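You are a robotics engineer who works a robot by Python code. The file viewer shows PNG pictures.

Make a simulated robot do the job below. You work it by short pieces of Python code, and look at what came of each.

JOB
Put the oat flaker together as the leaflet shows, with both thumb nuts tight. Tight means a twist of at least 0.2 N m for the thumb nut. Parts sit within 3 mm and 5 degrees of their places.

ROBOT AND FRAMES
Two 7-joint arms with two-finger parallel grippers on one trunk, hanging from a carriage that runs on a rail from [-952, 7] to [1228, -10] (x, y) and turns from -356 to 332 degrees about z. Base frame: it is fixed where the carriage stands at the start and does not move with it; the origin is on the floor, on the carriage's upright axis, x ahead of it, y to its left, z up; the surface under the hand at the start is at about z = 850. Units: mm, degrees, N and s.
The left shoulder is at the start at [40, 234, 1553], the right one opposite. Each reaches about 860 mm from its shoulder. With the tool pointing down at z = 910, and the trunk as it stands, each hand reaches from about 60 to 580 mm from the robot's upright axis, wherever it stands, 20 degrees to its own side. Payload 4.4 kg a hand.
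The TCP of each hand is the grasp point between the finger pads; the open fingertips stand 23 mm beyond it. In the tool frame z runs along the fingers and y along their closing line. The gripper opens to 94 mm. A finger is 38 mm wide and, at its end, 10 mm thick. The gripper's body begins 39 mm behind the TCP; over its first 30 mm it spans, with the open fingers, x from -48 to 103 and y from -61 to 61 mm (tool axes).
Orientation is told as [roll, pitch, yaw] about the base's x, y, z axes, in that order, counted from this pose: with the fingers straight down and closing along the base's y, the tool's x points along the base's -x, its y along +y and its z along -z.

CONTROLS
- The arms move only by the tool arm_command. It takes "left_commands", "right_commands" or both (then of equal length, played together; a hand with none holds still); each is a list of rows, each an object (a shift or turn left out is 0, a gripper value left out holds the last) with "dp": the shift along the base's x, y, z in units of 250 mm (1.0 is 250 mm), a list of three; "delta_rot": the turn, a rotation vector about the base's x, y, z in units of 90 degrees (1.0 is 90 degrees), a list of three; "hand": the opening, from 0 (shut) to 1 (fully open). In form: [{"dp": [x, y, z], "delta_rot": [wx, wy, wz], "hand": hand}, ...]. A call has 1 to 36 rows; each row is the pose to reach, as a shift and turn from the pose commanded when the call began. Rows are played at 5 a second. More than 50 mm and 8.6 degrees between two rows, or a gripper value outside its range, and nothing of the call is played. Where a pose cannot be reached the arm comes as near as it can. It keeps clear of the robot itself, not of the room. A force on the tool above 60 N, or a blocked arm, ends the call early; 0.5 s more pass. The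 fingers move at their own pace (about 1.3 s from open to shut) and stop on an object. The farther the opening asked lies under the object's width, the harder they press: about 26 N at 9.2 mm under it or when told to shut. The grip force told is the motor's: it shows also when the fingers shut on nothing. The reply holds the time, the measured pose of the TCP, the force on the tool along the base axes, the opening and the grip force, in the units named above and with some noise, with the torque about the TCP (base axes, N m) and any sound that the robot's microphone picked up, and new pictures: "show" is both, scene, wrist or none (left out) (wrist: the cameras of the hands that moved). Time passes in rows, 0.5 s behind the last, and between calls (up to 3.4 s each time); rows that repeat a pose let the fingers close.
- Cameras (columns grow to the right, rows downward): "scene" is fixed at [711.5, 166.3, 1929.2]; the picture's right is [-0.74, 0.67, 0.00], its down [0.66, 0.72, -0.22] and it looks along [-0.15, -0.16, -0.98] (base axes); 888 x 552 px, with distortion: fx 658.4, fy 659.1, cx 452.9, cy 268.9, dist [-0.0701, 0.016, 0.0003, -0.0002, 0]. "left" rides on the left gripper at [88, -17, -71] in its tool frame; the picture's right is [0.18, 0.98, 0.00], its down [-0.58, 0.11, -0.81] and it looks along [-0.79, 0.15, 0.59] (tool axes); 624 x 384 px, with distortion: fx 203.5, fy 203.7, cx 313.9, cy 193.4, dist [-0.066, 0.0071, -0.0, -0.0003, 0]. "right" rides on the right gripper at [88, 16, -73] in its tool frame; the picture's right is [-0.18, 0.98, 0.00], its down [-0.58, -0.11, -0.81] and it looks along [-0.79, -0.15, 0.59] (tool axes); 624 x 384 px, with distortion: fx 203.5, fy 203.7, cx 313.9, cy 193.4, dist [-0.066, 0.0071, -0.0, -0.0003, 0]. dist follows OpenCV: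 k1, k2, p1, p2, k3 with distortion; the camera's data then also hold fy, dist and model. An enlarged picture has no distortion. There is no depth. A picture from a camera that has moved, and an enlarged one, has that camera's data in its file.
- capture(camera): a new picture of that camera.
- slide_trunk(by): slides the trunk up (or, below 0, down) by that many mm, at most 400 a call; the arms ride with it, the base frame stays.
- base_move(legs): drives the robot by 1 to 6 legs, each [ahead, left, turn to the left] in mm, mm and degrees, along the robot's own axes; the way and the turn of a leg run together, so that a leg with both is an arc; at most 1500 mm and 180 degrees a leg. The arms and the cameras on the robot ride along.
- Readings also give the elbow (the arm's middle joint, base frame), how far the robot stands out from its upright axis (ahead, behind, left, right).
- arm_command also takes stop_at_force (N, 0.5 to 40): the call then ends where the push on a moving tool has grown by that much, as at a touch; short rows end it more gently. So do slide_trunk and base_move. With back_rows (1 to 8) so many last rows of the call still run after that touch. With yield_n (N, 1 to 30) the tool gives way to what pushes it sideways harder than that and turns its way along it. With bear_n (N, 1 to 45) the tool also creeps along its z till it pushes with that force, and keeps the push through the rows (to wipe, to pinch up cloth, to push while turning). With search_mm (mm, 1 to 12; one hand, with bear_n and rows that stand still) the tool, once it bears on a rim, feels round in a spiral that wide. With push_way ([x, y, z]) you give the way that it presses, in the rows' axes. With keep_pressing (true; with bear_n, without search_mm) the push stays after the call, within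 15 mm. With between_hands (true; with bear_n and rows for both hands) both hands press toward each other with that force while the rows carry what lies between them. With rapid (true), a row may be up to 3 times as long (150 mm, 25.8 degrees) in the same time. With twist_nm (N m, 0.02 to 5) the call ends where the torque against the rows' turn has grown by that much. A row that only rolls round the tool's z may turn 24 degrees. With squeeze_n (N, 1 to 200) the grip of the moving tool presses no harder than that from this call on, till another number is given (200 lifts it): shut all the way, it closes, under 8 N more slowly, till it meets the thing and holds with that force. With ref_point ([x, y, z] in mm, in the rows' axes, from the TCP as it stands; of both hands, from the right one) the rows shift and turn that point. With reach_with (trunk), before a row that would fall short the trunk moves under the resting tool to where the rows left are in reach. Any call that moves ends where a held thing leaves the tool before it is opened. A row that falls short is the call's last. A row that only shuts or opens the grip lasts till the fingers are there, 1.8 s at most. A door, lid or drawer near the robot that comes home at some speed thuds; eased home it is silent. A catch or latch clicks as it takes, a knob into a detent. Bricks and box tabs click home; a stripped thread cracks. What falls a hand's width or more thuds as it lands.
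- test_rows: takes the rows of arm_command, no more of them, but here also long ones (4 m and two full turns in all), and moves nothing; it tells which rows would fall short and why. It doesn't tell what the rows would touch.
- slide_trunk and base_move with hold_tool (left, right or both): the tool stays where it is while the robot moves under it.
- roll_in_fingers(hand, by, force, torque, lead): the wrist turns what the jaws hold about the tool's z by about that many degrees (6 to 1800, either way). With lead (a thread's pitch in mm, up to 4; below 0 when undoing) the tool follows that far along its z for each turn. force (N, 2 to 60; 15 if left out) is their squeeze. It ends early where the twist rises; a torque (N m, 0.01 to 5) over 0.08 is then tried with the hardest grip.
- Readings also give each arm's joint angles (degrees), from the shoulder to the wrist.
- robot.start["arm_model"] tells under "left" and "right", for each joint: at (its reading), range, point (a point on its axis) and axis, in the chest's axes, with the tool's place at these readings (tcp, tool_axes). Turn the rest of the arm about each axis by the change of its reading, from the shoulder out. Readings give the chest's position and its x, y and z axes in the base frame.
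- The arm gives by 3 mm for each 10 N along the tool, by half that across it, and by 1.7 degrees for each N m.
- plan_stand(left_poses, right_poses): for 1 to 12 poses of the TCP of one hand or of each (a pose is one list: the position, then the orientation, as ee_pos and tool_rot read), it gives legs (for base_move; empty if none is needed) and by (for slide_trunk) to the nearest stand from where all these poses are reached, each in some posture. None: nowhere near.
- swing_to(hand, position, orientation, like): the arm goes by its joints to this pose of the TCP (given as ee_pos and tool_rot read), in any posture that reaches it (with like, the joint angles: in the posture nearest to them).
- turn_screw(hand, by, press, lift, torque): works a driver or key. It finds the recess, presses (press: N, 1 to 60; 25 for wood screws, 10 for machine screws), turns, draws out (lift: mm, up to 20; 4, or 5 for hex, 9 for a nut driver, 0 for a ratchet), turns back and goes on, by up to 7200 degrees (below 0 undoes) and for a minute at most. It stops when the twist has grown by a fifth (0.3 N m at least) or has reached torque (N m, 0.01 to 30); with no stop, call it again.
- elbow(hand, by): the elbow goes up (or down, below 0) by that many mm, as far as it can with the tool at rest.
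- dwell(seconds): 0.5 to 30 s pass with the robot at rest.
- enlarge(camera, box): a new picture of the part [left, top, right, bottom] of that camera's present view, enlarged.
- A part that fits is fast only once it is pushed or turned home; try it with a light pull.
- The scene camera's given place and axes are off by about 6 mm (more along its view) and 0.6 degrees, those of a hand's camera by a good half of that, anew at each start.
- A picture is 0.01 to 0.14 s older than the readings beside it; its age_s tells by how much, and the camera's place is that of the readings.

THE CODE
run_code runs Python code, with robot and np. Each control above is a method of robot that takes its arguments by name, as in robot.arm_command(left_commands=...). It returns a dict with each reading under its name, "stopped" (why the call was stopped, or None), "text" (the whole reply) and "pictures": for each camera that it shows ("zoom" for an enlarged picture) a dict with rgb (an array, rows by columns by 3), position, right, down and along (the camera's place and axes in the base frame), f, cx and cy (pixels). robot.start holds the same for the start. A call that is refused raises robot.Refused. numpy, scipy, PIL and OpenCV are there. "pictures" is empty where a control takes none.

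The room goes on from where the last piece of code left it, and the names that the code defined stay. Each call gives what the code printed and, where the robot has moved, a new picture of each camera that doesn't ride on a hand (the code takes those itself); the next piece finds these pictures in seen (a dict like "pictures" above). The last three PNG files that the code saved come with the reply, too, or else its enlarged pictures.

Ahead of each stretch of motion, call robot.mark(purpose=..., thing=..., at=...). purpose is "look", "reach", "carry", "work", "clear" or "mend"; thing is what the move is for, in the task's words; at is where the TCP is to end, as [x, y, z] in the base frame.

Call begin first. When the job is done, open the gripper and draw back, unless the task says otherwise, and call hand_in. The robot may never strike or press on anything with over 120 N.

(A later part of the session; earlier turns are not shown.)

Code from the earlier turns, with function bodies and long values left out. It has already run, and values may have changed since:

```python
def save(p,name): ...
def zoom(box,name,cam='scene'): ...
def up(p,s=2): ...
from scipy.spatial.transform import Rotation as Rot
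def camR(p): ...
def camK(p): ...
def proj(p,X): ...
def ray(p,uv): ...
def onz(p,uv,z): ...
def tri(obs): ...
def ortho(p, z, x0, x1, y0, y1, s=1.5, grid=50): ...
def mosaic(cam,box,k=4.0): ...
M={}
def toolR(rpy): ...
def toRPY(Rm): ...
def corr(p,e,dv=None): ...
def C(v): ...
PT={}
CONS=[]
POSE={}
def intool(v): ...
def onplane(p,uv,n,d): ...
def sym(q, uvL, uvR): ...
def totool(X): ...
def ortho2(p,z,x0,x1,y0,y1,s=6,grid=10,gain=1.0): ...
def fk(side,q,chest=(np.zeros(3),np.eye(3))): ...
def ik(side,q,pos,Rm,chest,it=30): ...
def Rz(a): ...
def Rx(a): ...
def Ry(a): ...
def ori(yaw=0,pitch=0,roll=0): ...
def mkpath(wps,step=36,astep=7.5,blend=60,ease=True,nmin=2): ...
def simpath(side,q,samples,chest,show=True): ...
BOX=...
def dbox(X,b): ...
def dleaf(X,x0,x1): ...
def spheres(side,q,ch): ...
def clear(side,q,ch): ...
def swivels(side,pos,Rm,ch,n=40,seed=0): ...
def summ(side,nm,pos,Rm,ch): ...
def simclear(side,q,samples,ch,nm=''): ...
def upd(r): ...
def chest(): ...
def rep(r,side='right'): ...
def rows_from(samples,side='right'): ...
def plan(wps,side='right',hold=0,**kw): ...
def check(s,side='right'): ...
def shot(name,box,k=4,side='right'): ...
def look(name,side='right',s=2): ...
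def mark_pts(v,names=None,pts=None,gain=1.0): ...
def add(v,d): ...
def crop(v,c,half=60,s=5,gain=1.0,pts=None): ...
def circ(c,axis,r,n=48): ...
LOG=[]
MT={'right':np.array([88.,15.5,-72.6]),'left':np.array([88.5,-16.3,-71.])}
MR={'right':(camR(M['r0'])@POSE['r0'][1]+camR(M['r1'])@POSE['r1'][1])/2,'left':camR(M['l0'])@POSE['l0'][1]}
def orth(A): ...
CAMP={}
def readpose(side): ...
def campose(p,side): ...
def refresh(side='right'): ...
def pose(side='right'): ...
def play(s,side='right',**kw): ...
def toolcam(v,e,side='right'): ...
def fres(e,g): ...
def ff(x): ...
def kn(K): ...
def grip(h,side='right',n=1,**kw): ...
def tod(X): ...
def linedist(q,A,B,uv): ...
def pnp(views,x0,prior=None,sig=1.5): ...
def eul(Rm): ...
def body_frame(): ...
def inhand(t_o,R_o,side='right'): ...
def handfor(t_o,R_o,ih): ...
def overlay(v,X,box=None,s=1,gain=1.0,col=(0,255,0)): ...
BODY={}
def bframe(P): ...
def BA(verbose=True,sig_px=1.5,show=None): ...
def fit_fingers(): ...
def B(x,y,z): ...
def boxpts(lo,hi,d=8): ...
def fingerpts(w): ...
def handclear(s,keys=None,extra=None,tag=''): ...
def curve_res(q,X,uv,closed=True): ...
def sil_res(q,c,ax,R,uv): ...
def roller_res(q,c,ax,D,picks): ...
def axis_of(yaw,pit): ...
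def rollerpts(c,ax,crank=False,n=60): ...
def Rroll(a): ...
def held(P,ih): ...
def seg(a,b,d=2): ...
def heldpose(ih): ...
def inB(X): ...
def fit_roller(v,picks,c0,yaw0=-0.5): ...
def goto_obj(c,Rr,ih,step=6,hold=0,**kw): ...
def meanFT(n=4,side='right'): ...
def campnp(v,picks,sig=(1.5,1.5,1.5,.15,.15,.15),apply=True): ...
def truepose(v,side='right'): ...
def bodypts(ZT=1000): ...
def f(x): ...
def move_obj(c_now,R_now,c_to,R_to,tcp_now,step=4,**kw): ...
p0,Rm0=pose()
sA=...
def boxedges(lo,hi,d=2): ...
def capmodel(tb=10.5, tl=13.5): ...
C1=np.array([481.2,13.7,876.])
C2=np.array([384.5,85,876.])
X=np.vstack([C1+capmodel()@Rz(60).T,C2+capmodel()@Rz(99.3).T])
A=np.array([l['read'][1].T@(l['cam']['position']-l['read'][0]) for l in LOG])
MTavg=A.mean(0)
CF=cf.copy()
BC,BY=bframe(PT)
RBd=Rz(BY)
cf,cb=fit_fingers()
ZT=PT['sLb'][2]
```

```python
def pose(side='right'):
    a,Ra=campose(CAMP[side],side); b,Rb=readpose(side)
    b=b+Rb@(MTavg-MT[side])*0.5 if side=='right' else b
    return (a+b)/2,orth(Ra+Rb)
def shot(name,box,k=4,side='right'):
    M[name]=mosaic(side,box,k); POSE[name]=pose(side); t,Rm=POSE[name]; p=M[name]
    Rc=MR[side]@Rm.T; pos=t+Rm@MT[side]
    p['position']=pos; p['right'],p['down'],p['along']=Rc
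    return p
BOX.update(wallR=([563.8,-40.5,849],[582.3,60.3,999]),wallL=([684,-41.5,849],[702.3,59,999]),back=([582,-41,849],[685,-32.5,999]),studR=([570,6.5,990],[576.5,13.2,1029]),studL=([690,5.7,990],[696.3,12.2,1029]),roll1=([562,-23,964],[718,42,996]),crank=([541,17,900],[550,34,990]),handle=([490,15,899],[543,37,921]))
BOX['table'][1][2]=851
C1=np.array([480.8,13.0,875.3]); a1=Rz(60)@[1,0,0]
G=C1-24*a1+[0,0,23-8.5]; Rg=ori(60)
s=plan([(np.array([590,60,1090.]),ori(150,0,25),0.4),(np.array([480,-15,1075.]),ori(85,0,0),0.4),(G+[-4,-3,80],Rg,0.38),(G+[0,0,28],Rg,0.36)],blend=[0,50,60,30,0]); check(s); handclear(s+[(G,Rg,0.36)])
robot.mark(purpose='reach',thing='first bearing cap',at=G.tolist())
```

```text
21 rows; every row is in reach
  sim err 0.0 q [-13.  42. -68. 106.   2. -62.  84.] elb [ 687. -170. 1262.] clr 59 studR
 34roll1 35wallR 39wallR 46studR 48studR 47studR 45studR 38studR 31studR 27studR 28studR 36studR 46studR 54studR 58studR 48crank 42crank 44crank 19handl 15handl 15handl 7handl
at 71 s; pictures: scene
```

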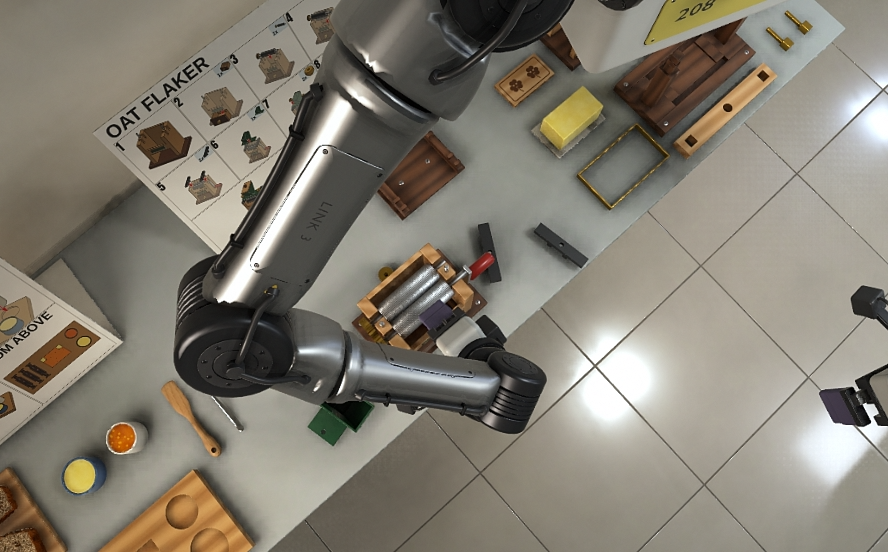

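```python
s=plan([(np.array([590,60,1090.]),ori(150,0,25),0.4),(np.array([480,-15,1075.]),ori(85,0,0),0.4),(G+[-4,-3,80],Rg,0.38),(G+[0,0,16],Rg,0.36)],blend=[0,50,60,30,0])
play(s); p=shot('r21',[170,0,480,250],3.5)
save(overlay('r21',C1+capmodel()@Rz(60).T,[0,0,p['rgb'].shape[1],p['rgb'].shape[0]],gain=1.5),'a.png')
```

```text
t 76.1 stop None | pos [468.0, -6.1, 903.6] rot [-0.1, 0.0, 60.3] F [0.0, -0.2, -0.1] T [-0.01, -0.01, -0.01] w 34.2 gf 0.1
   q [-13.6, 40.9, -66.9, 102.5, 2.2, -60.0, 82.4] elbow [678.1, -167.5, 1256.5] chest [252.1, -2.5, 1551.3]
   > right joints allow a turn about the tool's z of: [160.0, -320.0]
   by camera [467.72  -7.01 903.97] [-0.14 -0.01 60.33] | off goal [-1.08  0.78 -1.83] [-0.07 -0.13  0.33] | read-cam [ 0.28  0.91 -0.37]
at 76 s; pictures: scene, a.png
```

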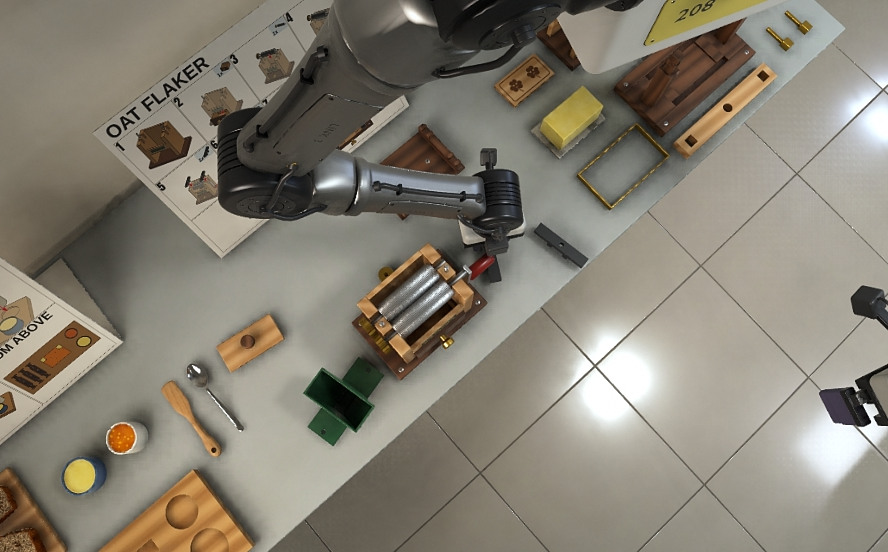

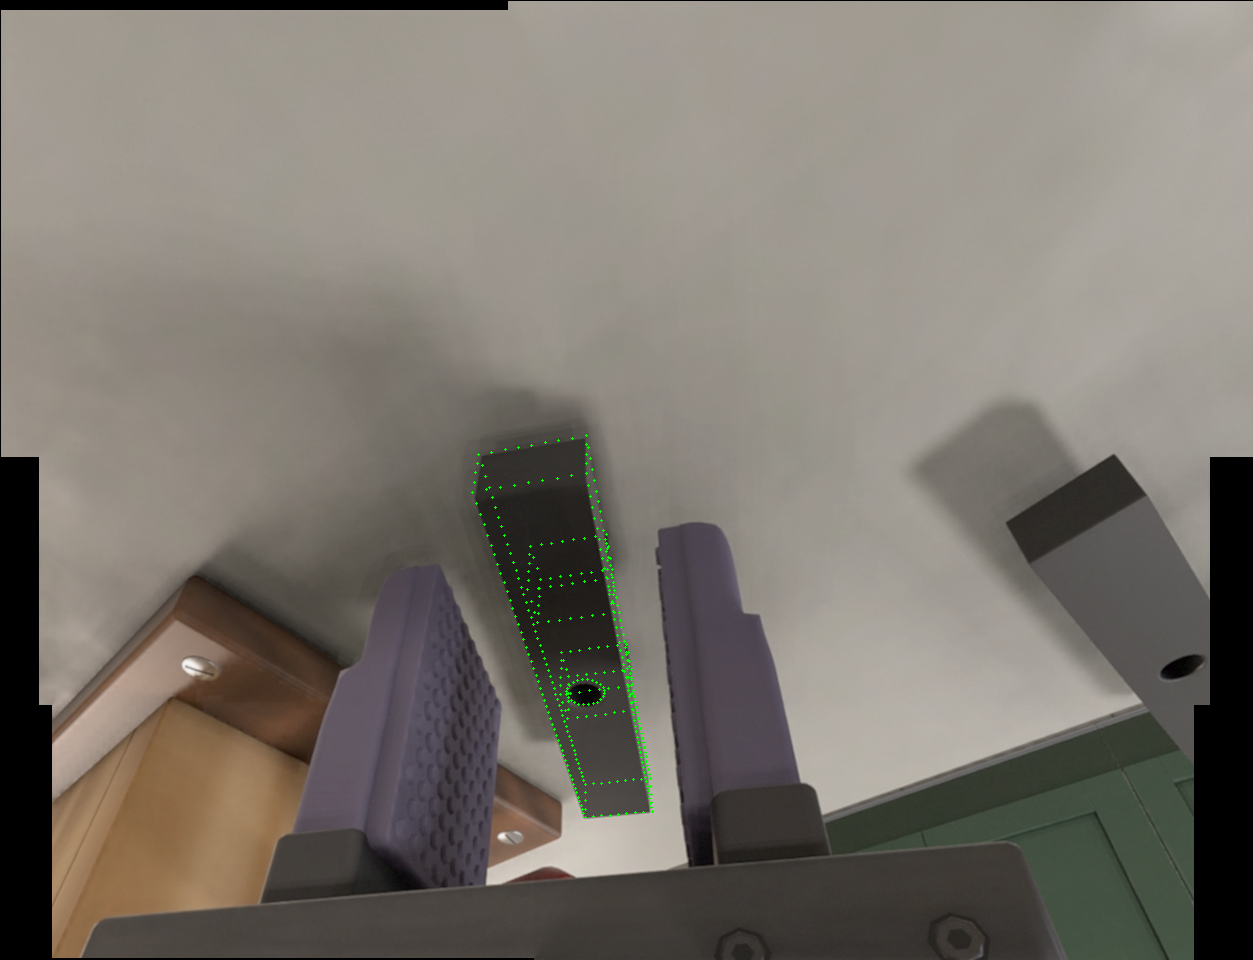

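```python
add('r21',dict(scrA=(199,667),scrB=(510,837),cap1=(585,692),cap2=(1182,667)))
CW=8.8; TB=10.3
def cappts(nl=None,nr=None,fl=None,fr=None,bl=None,br=None,hole=None,sgn=1):
    # cap frame: x from the near end to the far end; 'l' is the picture's left
    d={'nl':((-49.8,-CW,0),nl),'nr':((-49.8,CW,0),nr),'fl':((49.8,-CW,0),fl),'fr':((49.8,CW,0),fr),'bl':((-49.8,-CW,-TB),bl),'br':((-49.8,CW,-TB),br),'h':((0,0,0),hole)}
    return [(X,uv) for X,uv in d.values() if uv is not None]
tc,Rc=pnp([(C('r21'),cappts((475,499),(587,484),(584,818),(651,812),(481,455),(586,437),(585,692)),[])],(C1,Rz(60)),prior=[3,3,3,.3,.3,2]); print(tc,eul(Rc))
G=tc-24*Rc[:,0]+[0,0,23-8.3]; Rg=ori(eul(Rc)[2])
s=plan([(G,Rg,0.30)],step=7); s+=[(G,Rg,0.0)]*2
play(s)
robot.mark(purpose='carry',thing='first bearing cap',at=B(60,-24,1024).tolist())
p0,Rm0=pose(); p=shot('r22',[210,60,440,250],4.5); save(crop('r22',(p['rgb'].shape[1]//2,p['rgb'].shape[0]//2),450,1,1.6),'a.png'); print(p['rgb'].shape)
```

```text
res px [0.2, -3.6, -0.5, -6.3, 0.6, -0.4, -0.7, -0.2, -0.2, 2.8, 0.4, 3.2, 0.3, 2.3, 0.0, 0.0, 0.3, -1.1, 0.8, -0.2] sd [0.37 0.4  0.58 0.28 0.3  0.18]
[480.8   13.07 875.86] [ 0.03  0.27 59.72]
t 77.9 stop None | pos [469.8, -9.6, 889.3] rot [0.5, -0.1, 59.5] F [0.0, 0.3, 1.0] T [-0.07, 0.0, 0.02] w 17.1 gf 26.2
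   q [-14.0, 40.0, -66.4, 99.5, 1.8, -57.2, 83.0] elbow [673.7, -165.7, 1254.6] chest [252.1, -2.6, 1551.3]
   > left_mean force: [-0.06, -0.38, -0.26]
   > right_mean force: [-0.25, 0.02, 0.06]
   > right joints allow a turn about the tool's z of: [160.0, -320.0]
   by camera [469.34  -9.48 890.78] [ 0.44 -0.08 59.41] | off goal [ 0.64 -1.82  0.11] [ 0.29  0.33 -0.31] | read-cam [ 0.46 -0.12 -1.48]
(895, 1106, 3)
at 78 s; pictures: scene, a.png
```

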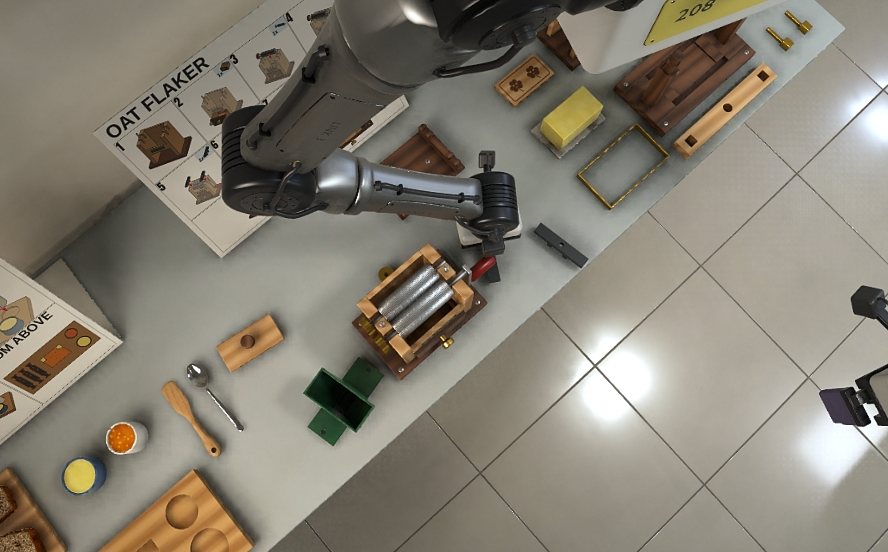

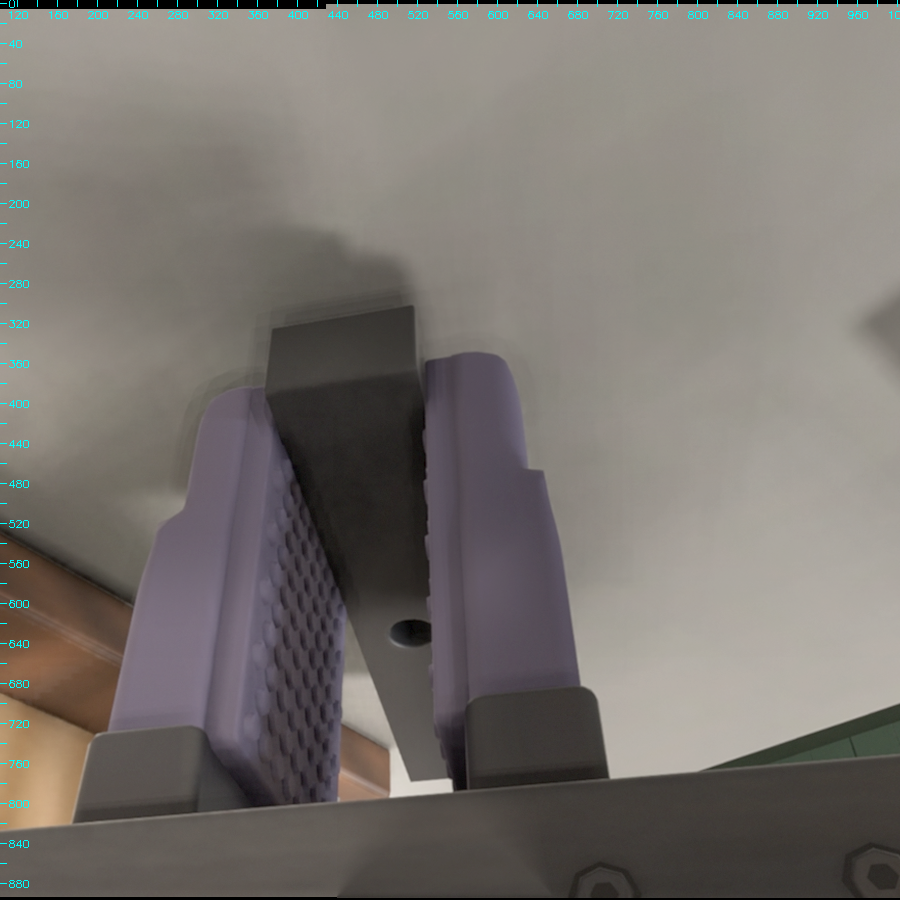

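```python
def uvc(pts,x0,y0,s=1): return [None if u is None else (x0+u[0]/s,y0+u[1]/s) for u in pts]
x0,y0=1106//2-450,895//2-450
tc,Rc=pnp([(C('r22'),cappts(*uvc([(267,394),(416,368),(410,781),None,(273,329),(413,306),(413,633)],x0,y0)),[])],(tc,Rc),prior=[3,3,3,.5,.5,2]); print(tc,eul(Rc))
IH=inhand(tc,Rc); print(IH[0],eul(IH[1]))
Rcap=Rz(BY+90)
w=[handfor(tc+[-6,-2,9],Rz(63),IH),handfor(tc+[-34,-6,14],Rz(70),IH),handfor([455,5,1000],Rz(80),IH),handfor([520,8,1076],Rcap,IH),handfor(B(60,0,1074),Rcap,IH),handfor(B(60,0,1045),Rcap,IH)]
s=plan(w,step=32,blend=[0,5,14,50,50,14,0])
s=mkpath([(p0,Rm0,0.),w[0]+(0.,),w[1]+(0.,)],step=10,blend=5,ease=False)+mkpath([a+(0.,) for a in w[1:]],step=32,blend=[0,50,50,14,0])
check(s); cm=np.vstack([boxpts([-50,-9,-10.5],[50,9,0],5),boxpts([11.5,-8,-24],[20.5,8,-10],5),boxpts([-20.5,-8,-24],[-11.5,8,-10],5)])
handclear([(p,Rm,0.19) for p,Rm,h in s],extra=held(cm,IH),keys=[k for k in BOX if k!='table'])
```

```text
res px [-2.0, -4.4, 1.2, -2.1, 0.4, -0.5, -1.6, 4.7, 2.3, 4.1, -0.1, -0.3, 0.8, -0.1, -0.0, -0.4, 0.2, -0.5] sd [0.4  0.44 0.54 0.36 0.41 0.17]
[482.49  12.86 875.81] [ 0.01  0.41 59.01]
[-25.9   -0.07  15.01] [ 179.57   -0.49 -179.6 ]
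19 rows; every row is in reach
  sim err 0.0 q [ -5.  84. -69. 123.  24. -42.  51.] elb [ 838. -154. 1482.] clr 52 crank
 14crank 13handl 14handl 22handl 20handl 20handl 27handl 45handl 59crank 50crank 48studR 33studR 23studR 26studR 48studR 33studL 20studL 8studL 6studL
at 78 s; pictures: scene
```

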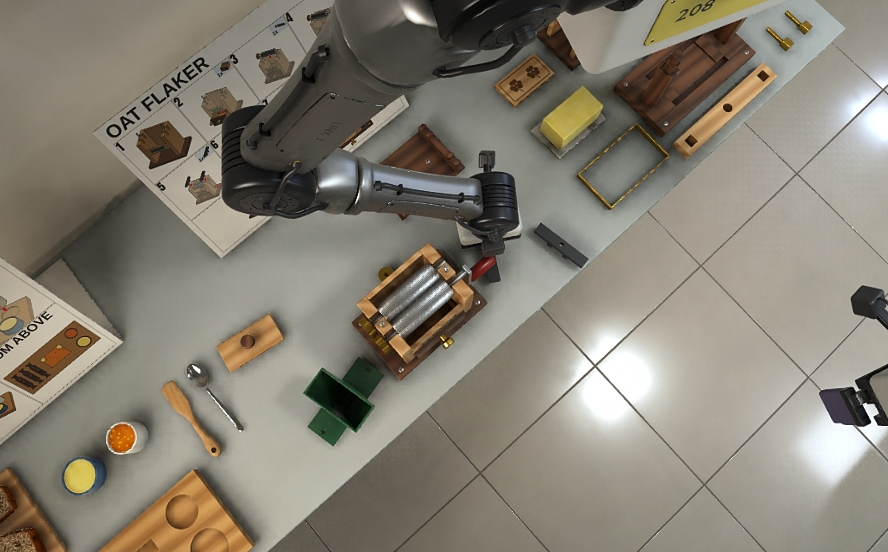

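```python
TB=11.8
tc,Rc=pnp([(C('r22'),cappts(*uvc([(267,394),(416,368),(410,781),None,(273,329),(413,306),(413,633)],x0,y0)),[])],(tc,Rc),prior=[3,3,3,.5,.5,2]); print(tc,eul(Rc))
IH=inhand(tc,Rc); print(IH[0],eul(IH[1]))
w[-1]=handfor(B(60,0,1047),Rcap,IH)
s=mkpath([(p0,Rm0,0.),w[0]+(0.,),w[1]+(0.,)],step=10,blend=5,ease=False)+mkpath([a+(0.,) for a in w[1:]],step=32,blend=[0,50,50,14,0])
play(s); p=shot('r23',[190,0,450,250],4); c,Rr=heldpose(IH); print(inB(c),eul(RBd.T@Rr))
def capmodel(tb=11.8,tl=12.3): return np.vstack([boxedges([-49.8,-CW,-tb],[49.8,CW,0]),circ([0,0,0],[0,0,1],4,24)])
def full(v,X,gain=1.3,s=1): return overlay(v,X,[0,0,M[v]['rgb'].shape[1],M[v]['rgb'].shape[0]],gain=gain,s=s)
save(full('r23',np.vstack([c+capmodel()@Rr.T,bodypts(ZT)]),1.4),'a.png')
M['s23']=mosaic('scene',[345,225,490,375],6); save(ortho2(C('s23'),c[2],640,740,-60,80,7,gain=1.4),'b.png')
```

```text
res px [-1.0, -1.5, 0.4, 0.6, 0.5, -0.4, -0.2, 0.9, 0.9, 0.1, -0.4, 0.1, 0.3, 0.4, -0.3, -0.0, -0.8, 0.0] sd [0.32 0.33 0.45 0.32 0.38 0.17]
[483.16  13.61 875.15] [-0.23  0.27 59.06]
[-26.88  -0.27  15.67] [ 179.33   -0.35 -179.65]
t 82.2 stop None | pos [692.1, -16.6, 1061.7] rot [0.1, -0.2, 89.9] F [0.1, 0.2, -0.5] T [-0.04, 0.01, -0.02] w 17.1 gf 25.9
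   q [-5.9, 84.0, -67.8, 123.7, 24.1, -42.3, 50.7] elbow [837.0, -152.0, 1484.0] chest [252.3, -2.7, 1552.4]
   > right joints allow a turn about the tool's z of: [120.0, -220.0]
   by camera [ 692.2   -17.19 1062.4 ] [ 0.16 -0.2  89.92] | off goal [-0.69  0.91 -0.11] [-0.16 -0.51  0.12] | read-cam [-0.1   0.59 -0.7 ]
[  59.38    0.86 1046.82] [-0.51  0.16 90.12]
at 82 s; pictures: scene, a.png, b.png
```

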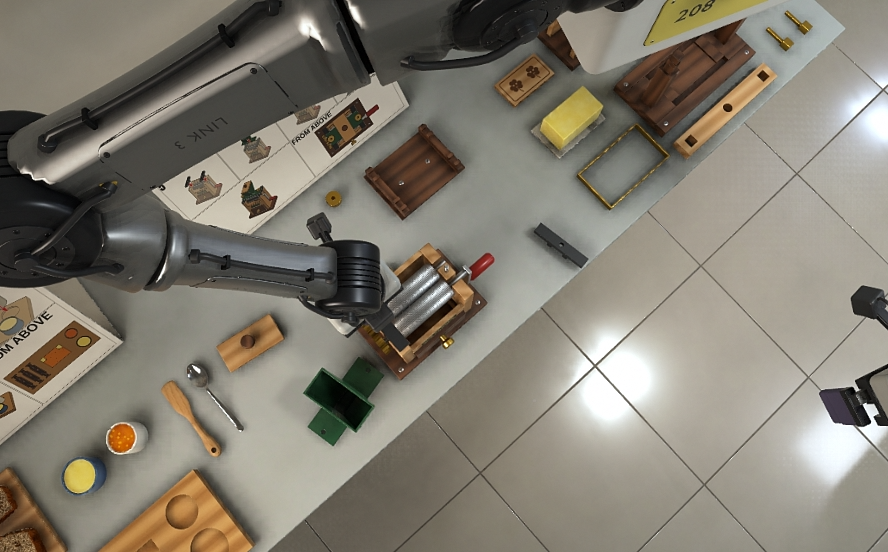

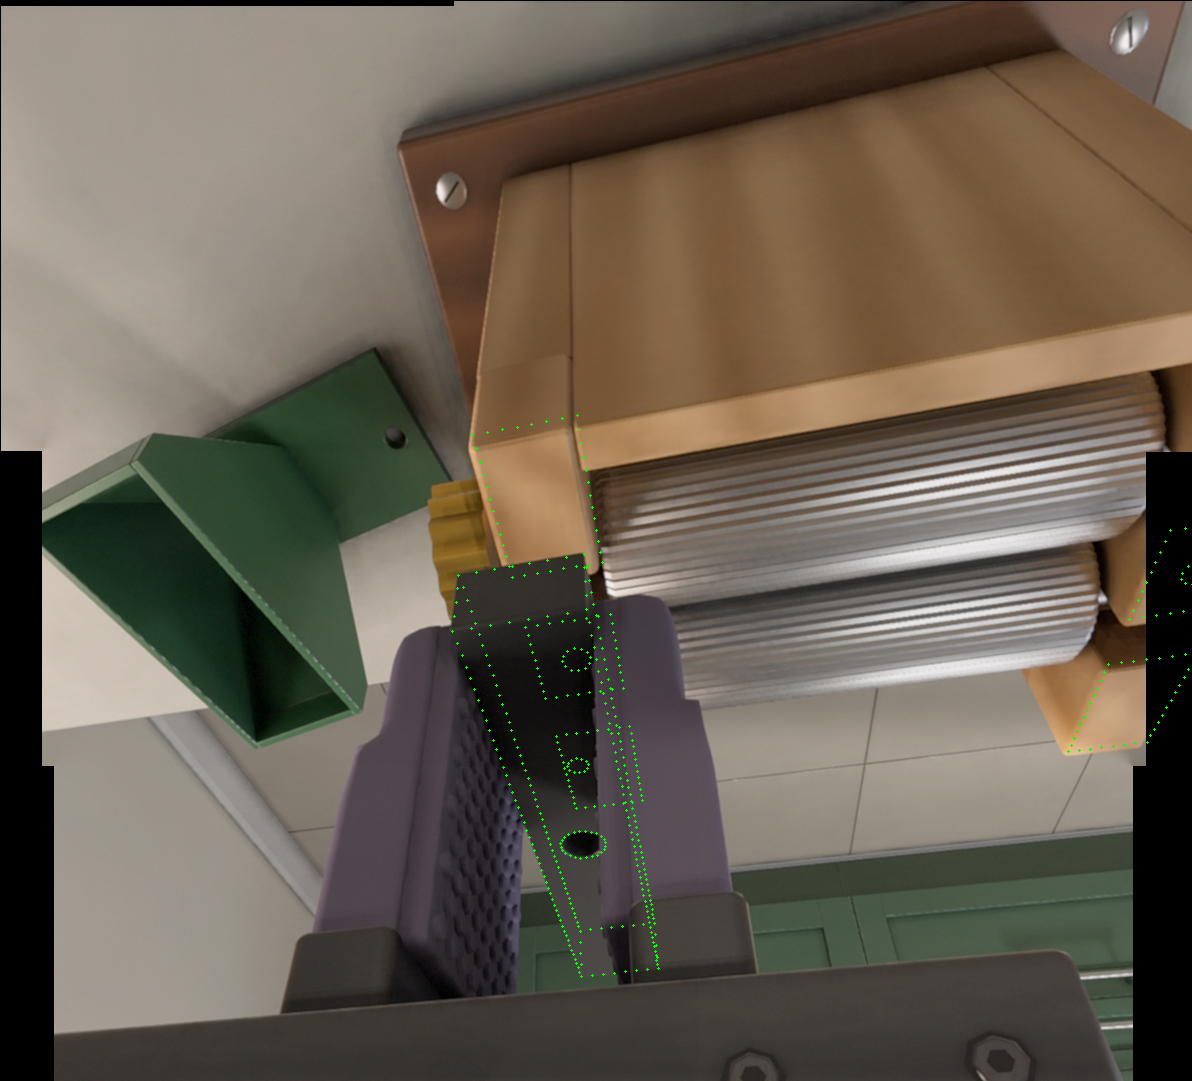

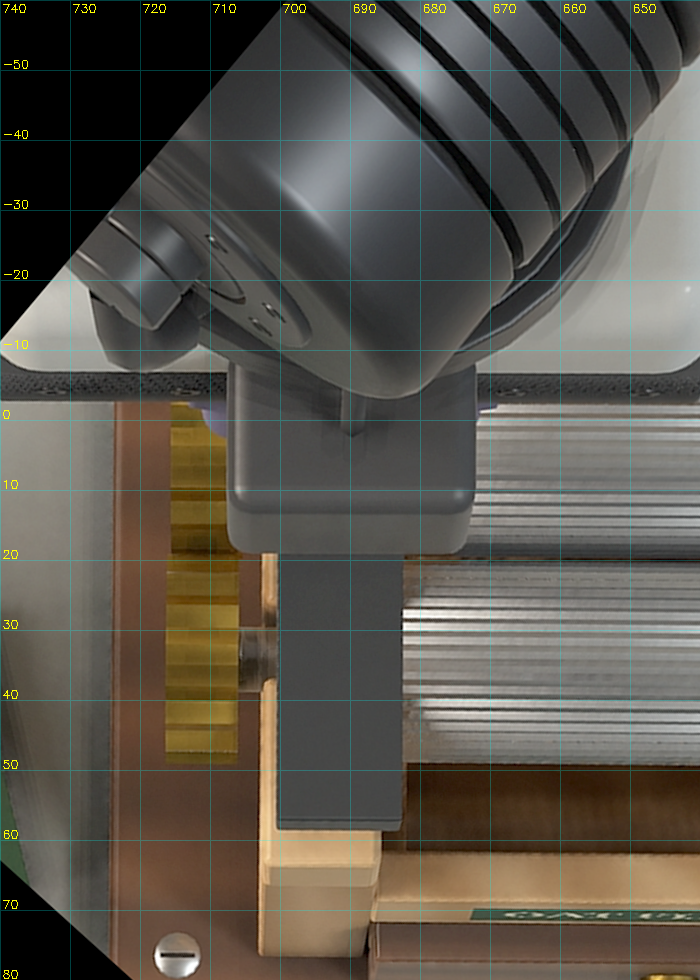

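```python
def BP(x,y,z=None): return B(x,y,ZT-.3 if z is None else z)
campnp('r23',[('scrC',(451,190)),('scrA',(1128,32)),(BP(68.7,-49.7),(473,446)),(BP(51.3,-49.7),(574,426)),(BP(51.3,-22.1),(597,571)),(BP(-51.3,49.7),(1067,754)),(BP(-51.3,10),(1129,624)),('hRb',(135,464))],sig=(1,1,1,.1,.1,.1))
t,Rm=truepose('r23'); c,Rr=t+Rm@IH[0],Rm@IH[1]; print(inB(c),eul(RBd.T@Rr))
tc,Rc=pnp([(C('r23'),cappts((452,630),(590,612),(580,975),None,(458,573),(584,553),(582,844)),[])],(c,Rr),prior=[1,1,1,.5,1,1]); print(inB(tc),eul(RBd.T@Rc))
S=C('s23'); zc=c[2]
def reproj(x,y,z0,z1): return onz(S,proj(S,[x,y,z0])[0],z1)
print('wall front block',inB(reproj(703.2,63.7,zc,ZT)),inB(reproj(685.6,63.7,zc,ZT)),'cap',inB(reproj(700.4,56.7,zc,tc[2])),inB(reproj(682.6,56.7,zc,tc[2])),inB(reproj(700.4,20,zc,tc[2])),inB(reproj(682.4,20,zc,tc[2])))
```

```text
r23 shift world [-0.17 -1.   -0.81] rot [-0.04  0.23 -0.13] res [-0.2, 2.5, 2.8, -0.9, -2.4, -0.6, 0.6, -0.2, 3.0, -0.3, -0.9, 1.5, -2.6, 0.1, 0.4, -1.8] sd [0.31 0.27 0.33 0.08 0.07 0.08]
[  59.12   -0.24 1045.86] [-0.28  0.2  89.99]
  res px [0.6, 0.5, -2.5, -2.3, -0.6, -0.2, 0.6, 1.0, 1.1, 0.2, 0.3, 0.5, 0.0, -0.7, 0.5, -1.1, 0.1, -0.4] sd [0.17 0.42 0.44 0.29 0.63 0.2 ]
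[  59.13   -0.73 1046.2 ] [-0.25  0.57 89.72]
wall front block [ 69.45  49.62 998.92] [ 50.92  49.45 998.92] cap [  66.87   47.93 1046.2 ] [  49.08   47.76 1046.2 ] [  67.22   11.24 1046.2 ] [  49.23   11.07 1046.2 ]
at 82 s; pictures: none, as the robot has not moved
```

```python
IH=(Rm.T@(tc-t),Rm.T@Rc)
p0,Rm0=pose(); d0=np.array([1.7,1.5,0]); Rm1=Rx(0.3)@Ry(0.25)@Rm0
s=[(p0+d0+[0,0,-d],Rm1,0.) for d in(1,3,5,7,9,12,16,20,23,26,29,32,34,35.5,37)]
r=play(s,stop_at_force=4); c,Rr=heldpose(IH); print(inB(c),eul(RBd.T@Rr))
p=shot('r24',[190,0,450,250],4); save(full('r24',np.vstack([c+capmodel()@Rr.T]),1.4),'a.png')
M['s24']=mosaic('scene',[345,225,490,375],6); save(ortho2(C('s24'),c[2],640,740,-60,80,7,gain=1.4),'b.png')
```

```text
t 86.2 stop stopped in row 15 (right hand): the force on the tool changed by as much as was asked; the commanded pose now lies on the row's line, as far along as the tool got | pos [693.7, -17.1, 1026.5] rot [0.5, -0.6, 89.8] F [0.6, 0.9, 0.9] T [-0.01, 0.0, 0.01] w 17.1 gf 26.2
   q [-6.0, 79.3, -68.0, 117.3, 24.1, -40.3, 48.6] elbow [830.5, -155.4, 1453.9] chest [252.2, -2.6, 1552.4]
   > right joints allow a turn about the tool's z of: [230.0, -230.0]
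   > stopped in row 15 (right hand): the force on the tool changed by as much as was asked; the commanded pose now lies on the row's line, as far along as the tool got
   by camera [ 693.8   -17.   1027.51] [ 0.47 -0.56 89.81] | off goal [-0.1  -1.32  2.11] [ 0.06  0.07 -0.11] | read-cam [-0.1  -0.1  -1.01]
[  60.96    0.67 1012.43] [-0.15  0.16 89.74]
at 86 s; pictures: scene, a.png, b.png
```

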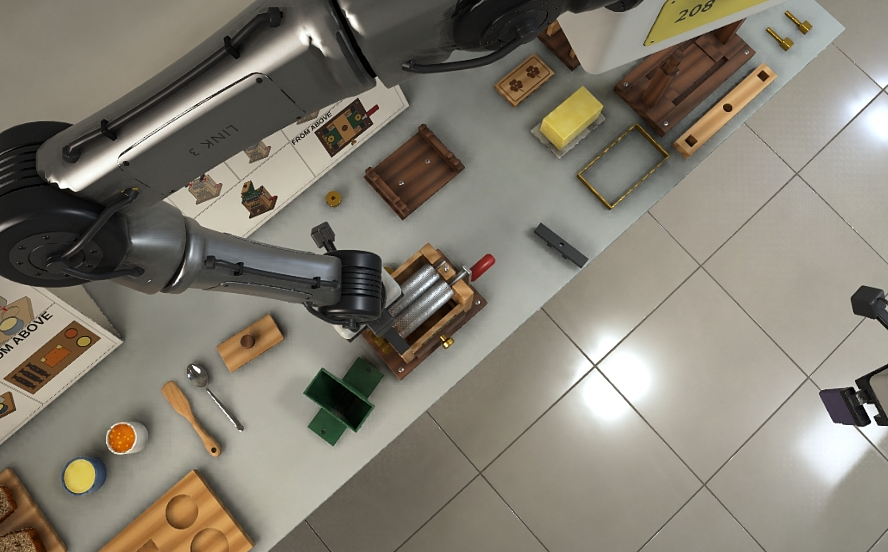

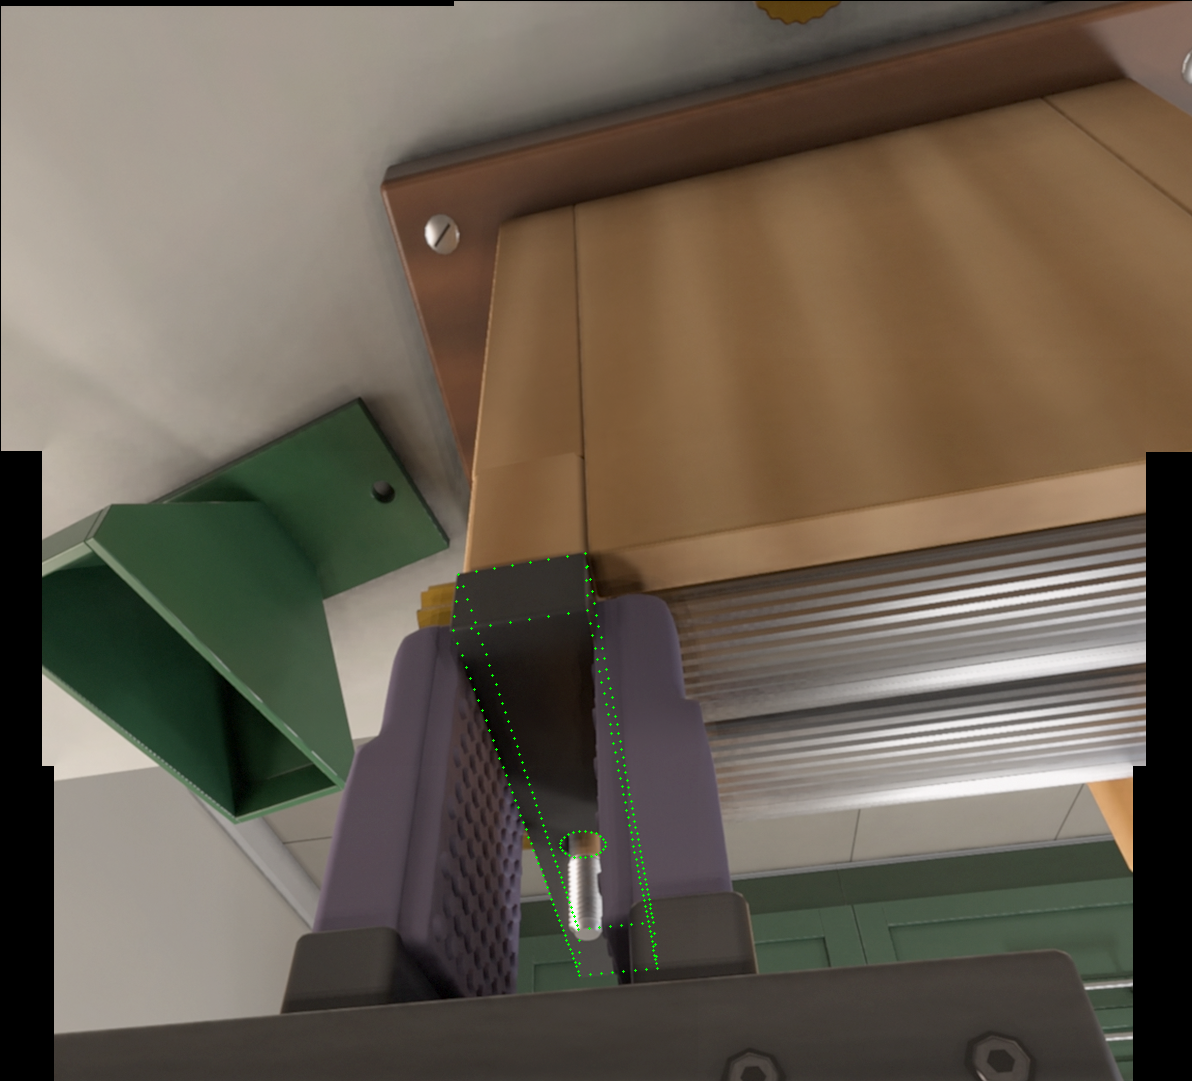

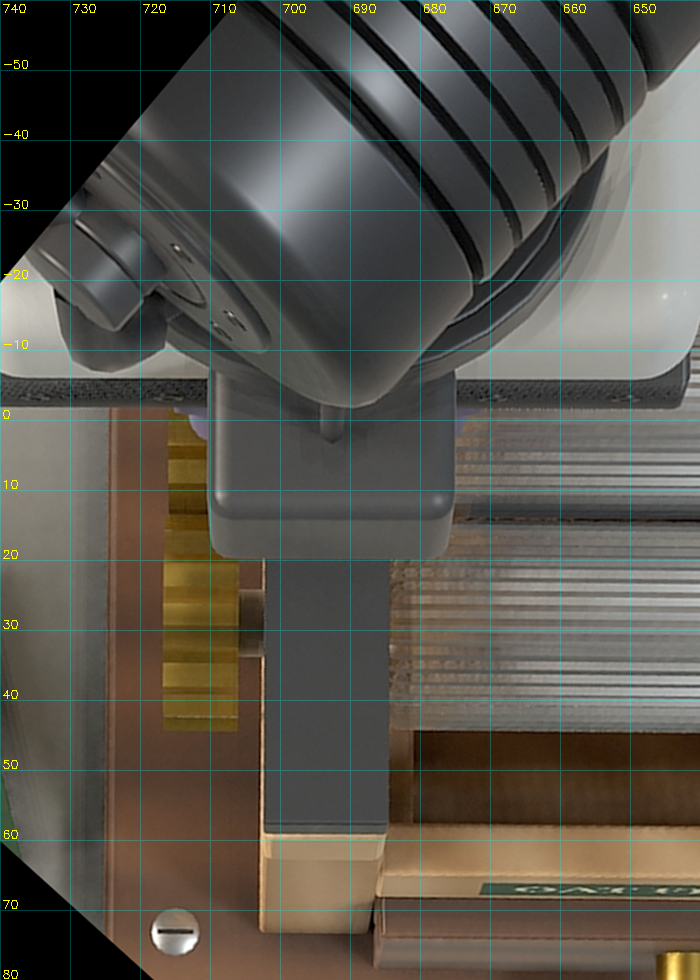

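```python
add('s1',dict(cap2=tuple(proj(C('s1'),[384.3,84,875.5])[0])))
save(ortho2(C('s1'),875.5,350,420,20,150,7,gain=2.0),'b.png')
C2=np.array([384.4,84.0,875.3]); a2=Rz(99.3)@[1,0,0]
G=C2-24*a2+[0,0,23-8.3]; Rg=ori(99.3)
BOX['capL']=([684,-41.5,999],[702.3,59,1011]); BOX['frame']=([200,20,849],[335,125,880]); BOX['butter']=([220,-110,849],[345,-20,905])
p0,Rm0=pose()
robot.mark(purpose='clear',thing='first bearing cap',at=(p0+[0,0,40]).tolist())
s=[(p0+[0,0,-0.5],Rm0,0.30)]+mkpath([(p0,Rm0,0.30),(p0+[0,0,40],Rm0,0.34)],step=20); play(s)
robot.mark(purpose='reach',thing='second bearing cap',at=G.tolist())
s=plan([(np.array([660,-10,1085.]),ori(91),0.36),(np.array([450,45,1080.]),ori(97),0.38),(G+[0,0,80],Rg,0.38),(G+[0,0,16],Rg,0.36)],blend=[0,20,70,30,0]); check(s); handclear(s)
play(s); p=shot('r25',[170,0,480,250],3.5); save(full('r25',C2+capmodel()@Rz(99.3).T,1.5),'a.png')
```

```text
t 87.9 stop None | pos [694.3, -15.8, 1067.7] rot [0.5, -0.7, 89.8] F [-1.3, 1.0, -0.2] T [-0.02, -0.01, 0.0] w 31.6 gf 0.0
   q [-6.3, 85.0, -67.2, 124.4, 24.5, -41.6, 50.7] elbow [840.8, -151.2, 1486.9] chest [252.2, -2.7, 1552.4]
   > right joints allow a turn about the tool's z of: [120.0, -220.0]
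   by camera [ 693.83  -16.31 1068.34] [ 0.48 -0.63 89.84] | off goal [0.03 0.69 0.83] [0.07 0.01 0.04] | read-cam [ 0.47  0.51 -0.64]
15 rows; every row is in reach
  sim err 0.0 q [ -2.  30. -77.  99.   5. -69.  49.] elb [ 636.  -97. 1212.] clr 71 studR
 22studL 31studL 40studR 31studR 31studR 32studR 53studR 73crank 80crank 89crank 79handl 73handl 44frame 27frame 24frame
t 91.4 stop None | pos [389.1, 60.6, 905.9] rot [-0.1, 0.1, 99.3] F [-1.2, 0.4, 0.2] T [0.01, -0.01, -0.01] w 33.9 gf 0.0
   q [-2.2, 30.0, -76.6, 98.9, 4.8, -69.3, 48.8] elbow [638.5, -97.9, 1211.6] chest [252.3, -2.7, 1552.2]
   > right joints allow a turn about the tool's z of: [180.0, -280.0]
   by camera [389.68  60.   906.61] [-0.08  0.14 99.25] | off goal [ 1.4  -0.32  0.61] [-0.13 -0.11 -0.05] | read-cam [-0.58  0.6  -0.71]
at 92 s; pictures: scene, b.png, a.png
```

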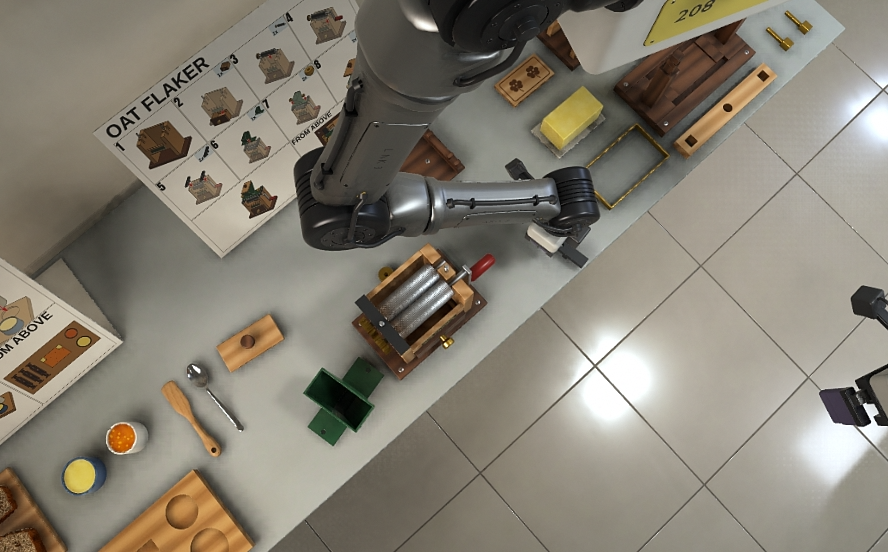

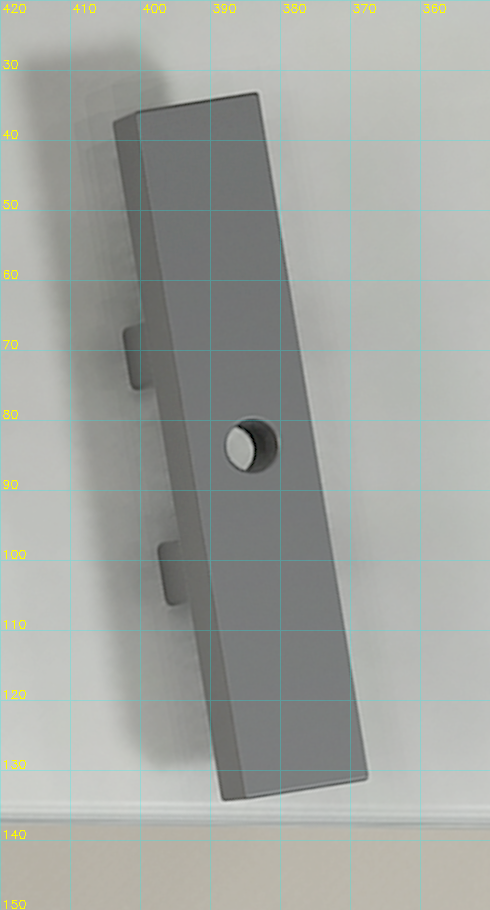

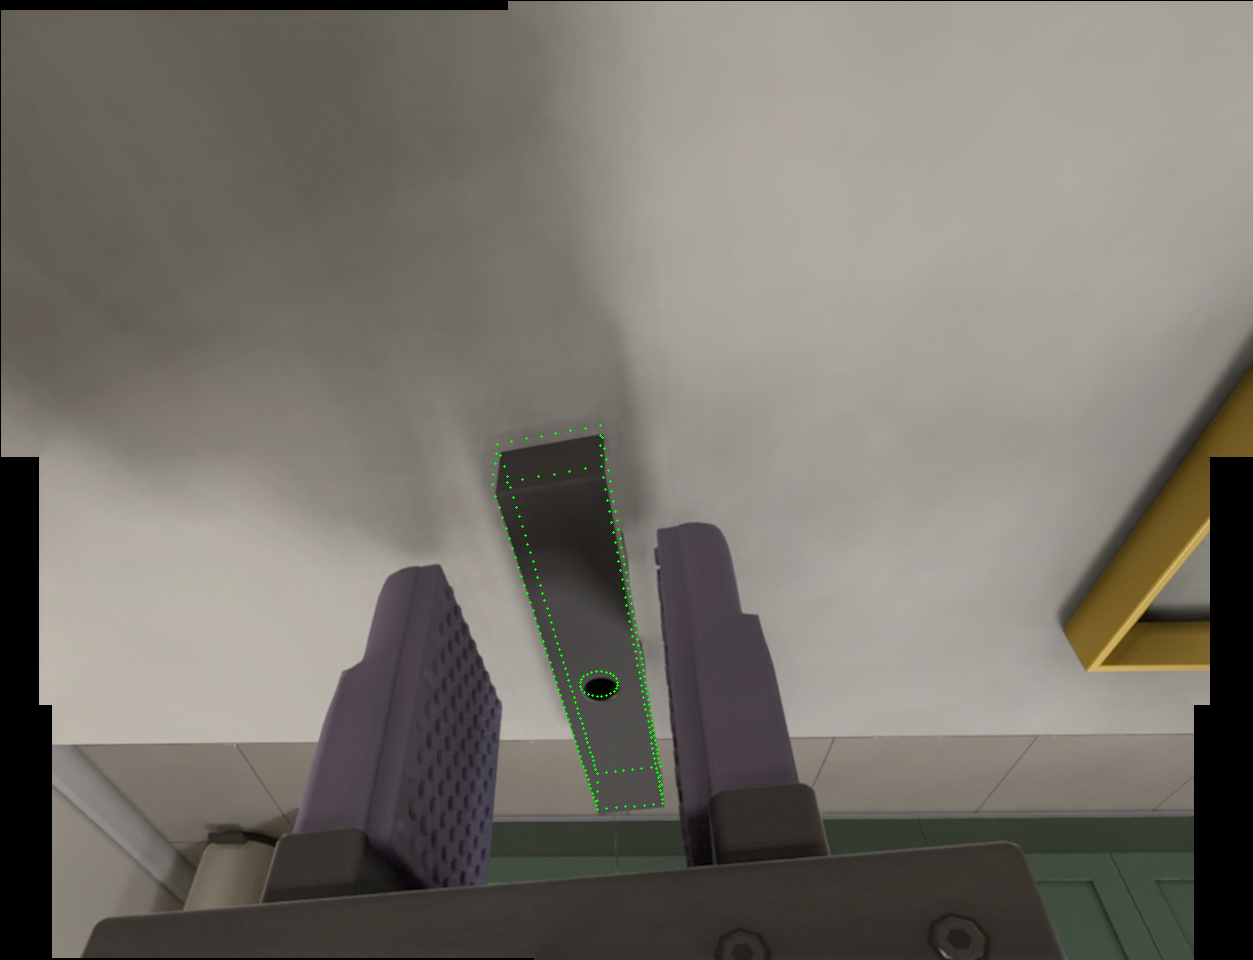

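```python
tc,Rc=pnp([(C('r25'),cappts((496,493),(604,477),(598,812),(663,806),(501,453),(603,434),(601,687)),[])],(C2,Rz(99.3)),prior=[3,3,3,.3,.3,2]); print(tc,eul(Rc))
G=tc-24*Rc[:,0]+[0,0,23-8.3]; Rg=ori(eul(Rc)[2])
s=plan([(G,Rg,0.30)],step=7); s+=[(G,Rg,0.0)]*2
play(s)
robot.mark(purpose='carry',thing='second bearing cap',at=B(-60,-24,1026).tolist())
p0,Rm0=pose(); IH=inhand(tc,Rc); IH=(IH[0]*[1,0,1],np.diag([-1.,1,-1])); print(IH[0])
w=[handfor(tc+[2,-2,60],Rz(98),IH),handfor([450,50,1030],Rz(94),IH),handfor([520,20,1078],Rcap,IH),handfor(B(-60,0,1074),Rcap,IH),handfor(B(-60,0,1047),Rcap,IH)]
s=plan(w,step=32,blend=[0,30,50,25,14,0]); check(s)
handclear([(p,Rm,0.19) for p,Rm,h in s],extra=held(cm,IH),keys=[k for k in BOX if k!='table'])
play(s); p=shot('r26',[170,0,450,250],4); c,Rr=heldpose(IH); print(inB(c),eul(RBd.T@Rr))
save(full('r26',np.vstack([c+capmodel()@Rr.T,bodypts(ZT)]),1.4),'a.png')
M['s26']=mosaic('scene',[390,215,530,345],6); save(ortho2(C('s26'),c[2],520,620,-60,80,7,gain=1.4),'b.png')
```

```text
res px [0.2, 0.5, 0.0, -1.7, 0.3, -0.2, -0.0, -0.4, 0.2, -0.3, -0.2, 0.6, -0.6, 1.4, -0.2, 0.9, -0.1, -0.2, 0.1, -0.1] sd [0.14 0.45 0.56 0.25 0.28 0.17]
[384.02  85.81 875.07] [ 0.03  0.04 99.18]
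t 93.5 stop None | pos [387.3, 62.2, 886.8] rot [0.3, -0.3, 99.3] F [-0.4, 0.8, 0.1] T [0.0, -0.02, 0.02] w 17.1 gf 25.9
   q [-2.1, 28.4, -76.6, 94.5, 4.6, -66.0, 48.3] elbow [629.1, -95.8, 1207.1] chest [252.2, -2.7, 1552.2]
   > left_mean force: [0.35, 0.31, -0.02]
   > right_mean force: [0.34, 0.08, 0.17]
   > right joints allow a turn about the tool's z of: [180.0, -280.0]
   by camera [387.21  62.09 887.56] [ 0.25 -0.32 99.24] | off goal [-0.64 -0.03 -2.22] [0.27 0.3  0.06] | read-cam [ 0.09  0.11 -0.76]
[-23.85  -0.    12.62]
13 rows; every row is in reach
  sim err 0.0 q [-10.  70. -68. 132.  12. -63.  59.] elb [ 805. -166. 1395.] clr 68 studR
 31frame 37frame 57frame 69handl 73handl 79crank 69crank 62crank 51studR 34studR 21studR 9studR 8studR
t 96.8 stop None | pos [573.7, -14.3, 1060.1] rot [0.1, 0.1, 89.5] F [0.2, 0.6, -0.1] T [0.03, 0.0, -0.02] w 17.3 gf 26.0
   q [-10.3, 69.9, -67.8, 132.5, 12.0, -63.2, 58.7] elbow [803.8, -166.6, 1396.0] chest [252.2, -2.7, 1552.8]
   > right joints allow a turn about the tool's z of: [210.0, -260.0]
   by camera [ 572.77  -14.84 1060.77] [ 0.08  0.09 89.44] | off goal [-0.09 -1.01  1.14] [-0.09  0.08 -0.01] | read-cam [ 0.93  0.54 -0.67]
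[ -60.09   -1.03 1048.11] [ 0.08  0.09 89.99]
at 97 s; pictures: scene, a.png, b.png
```

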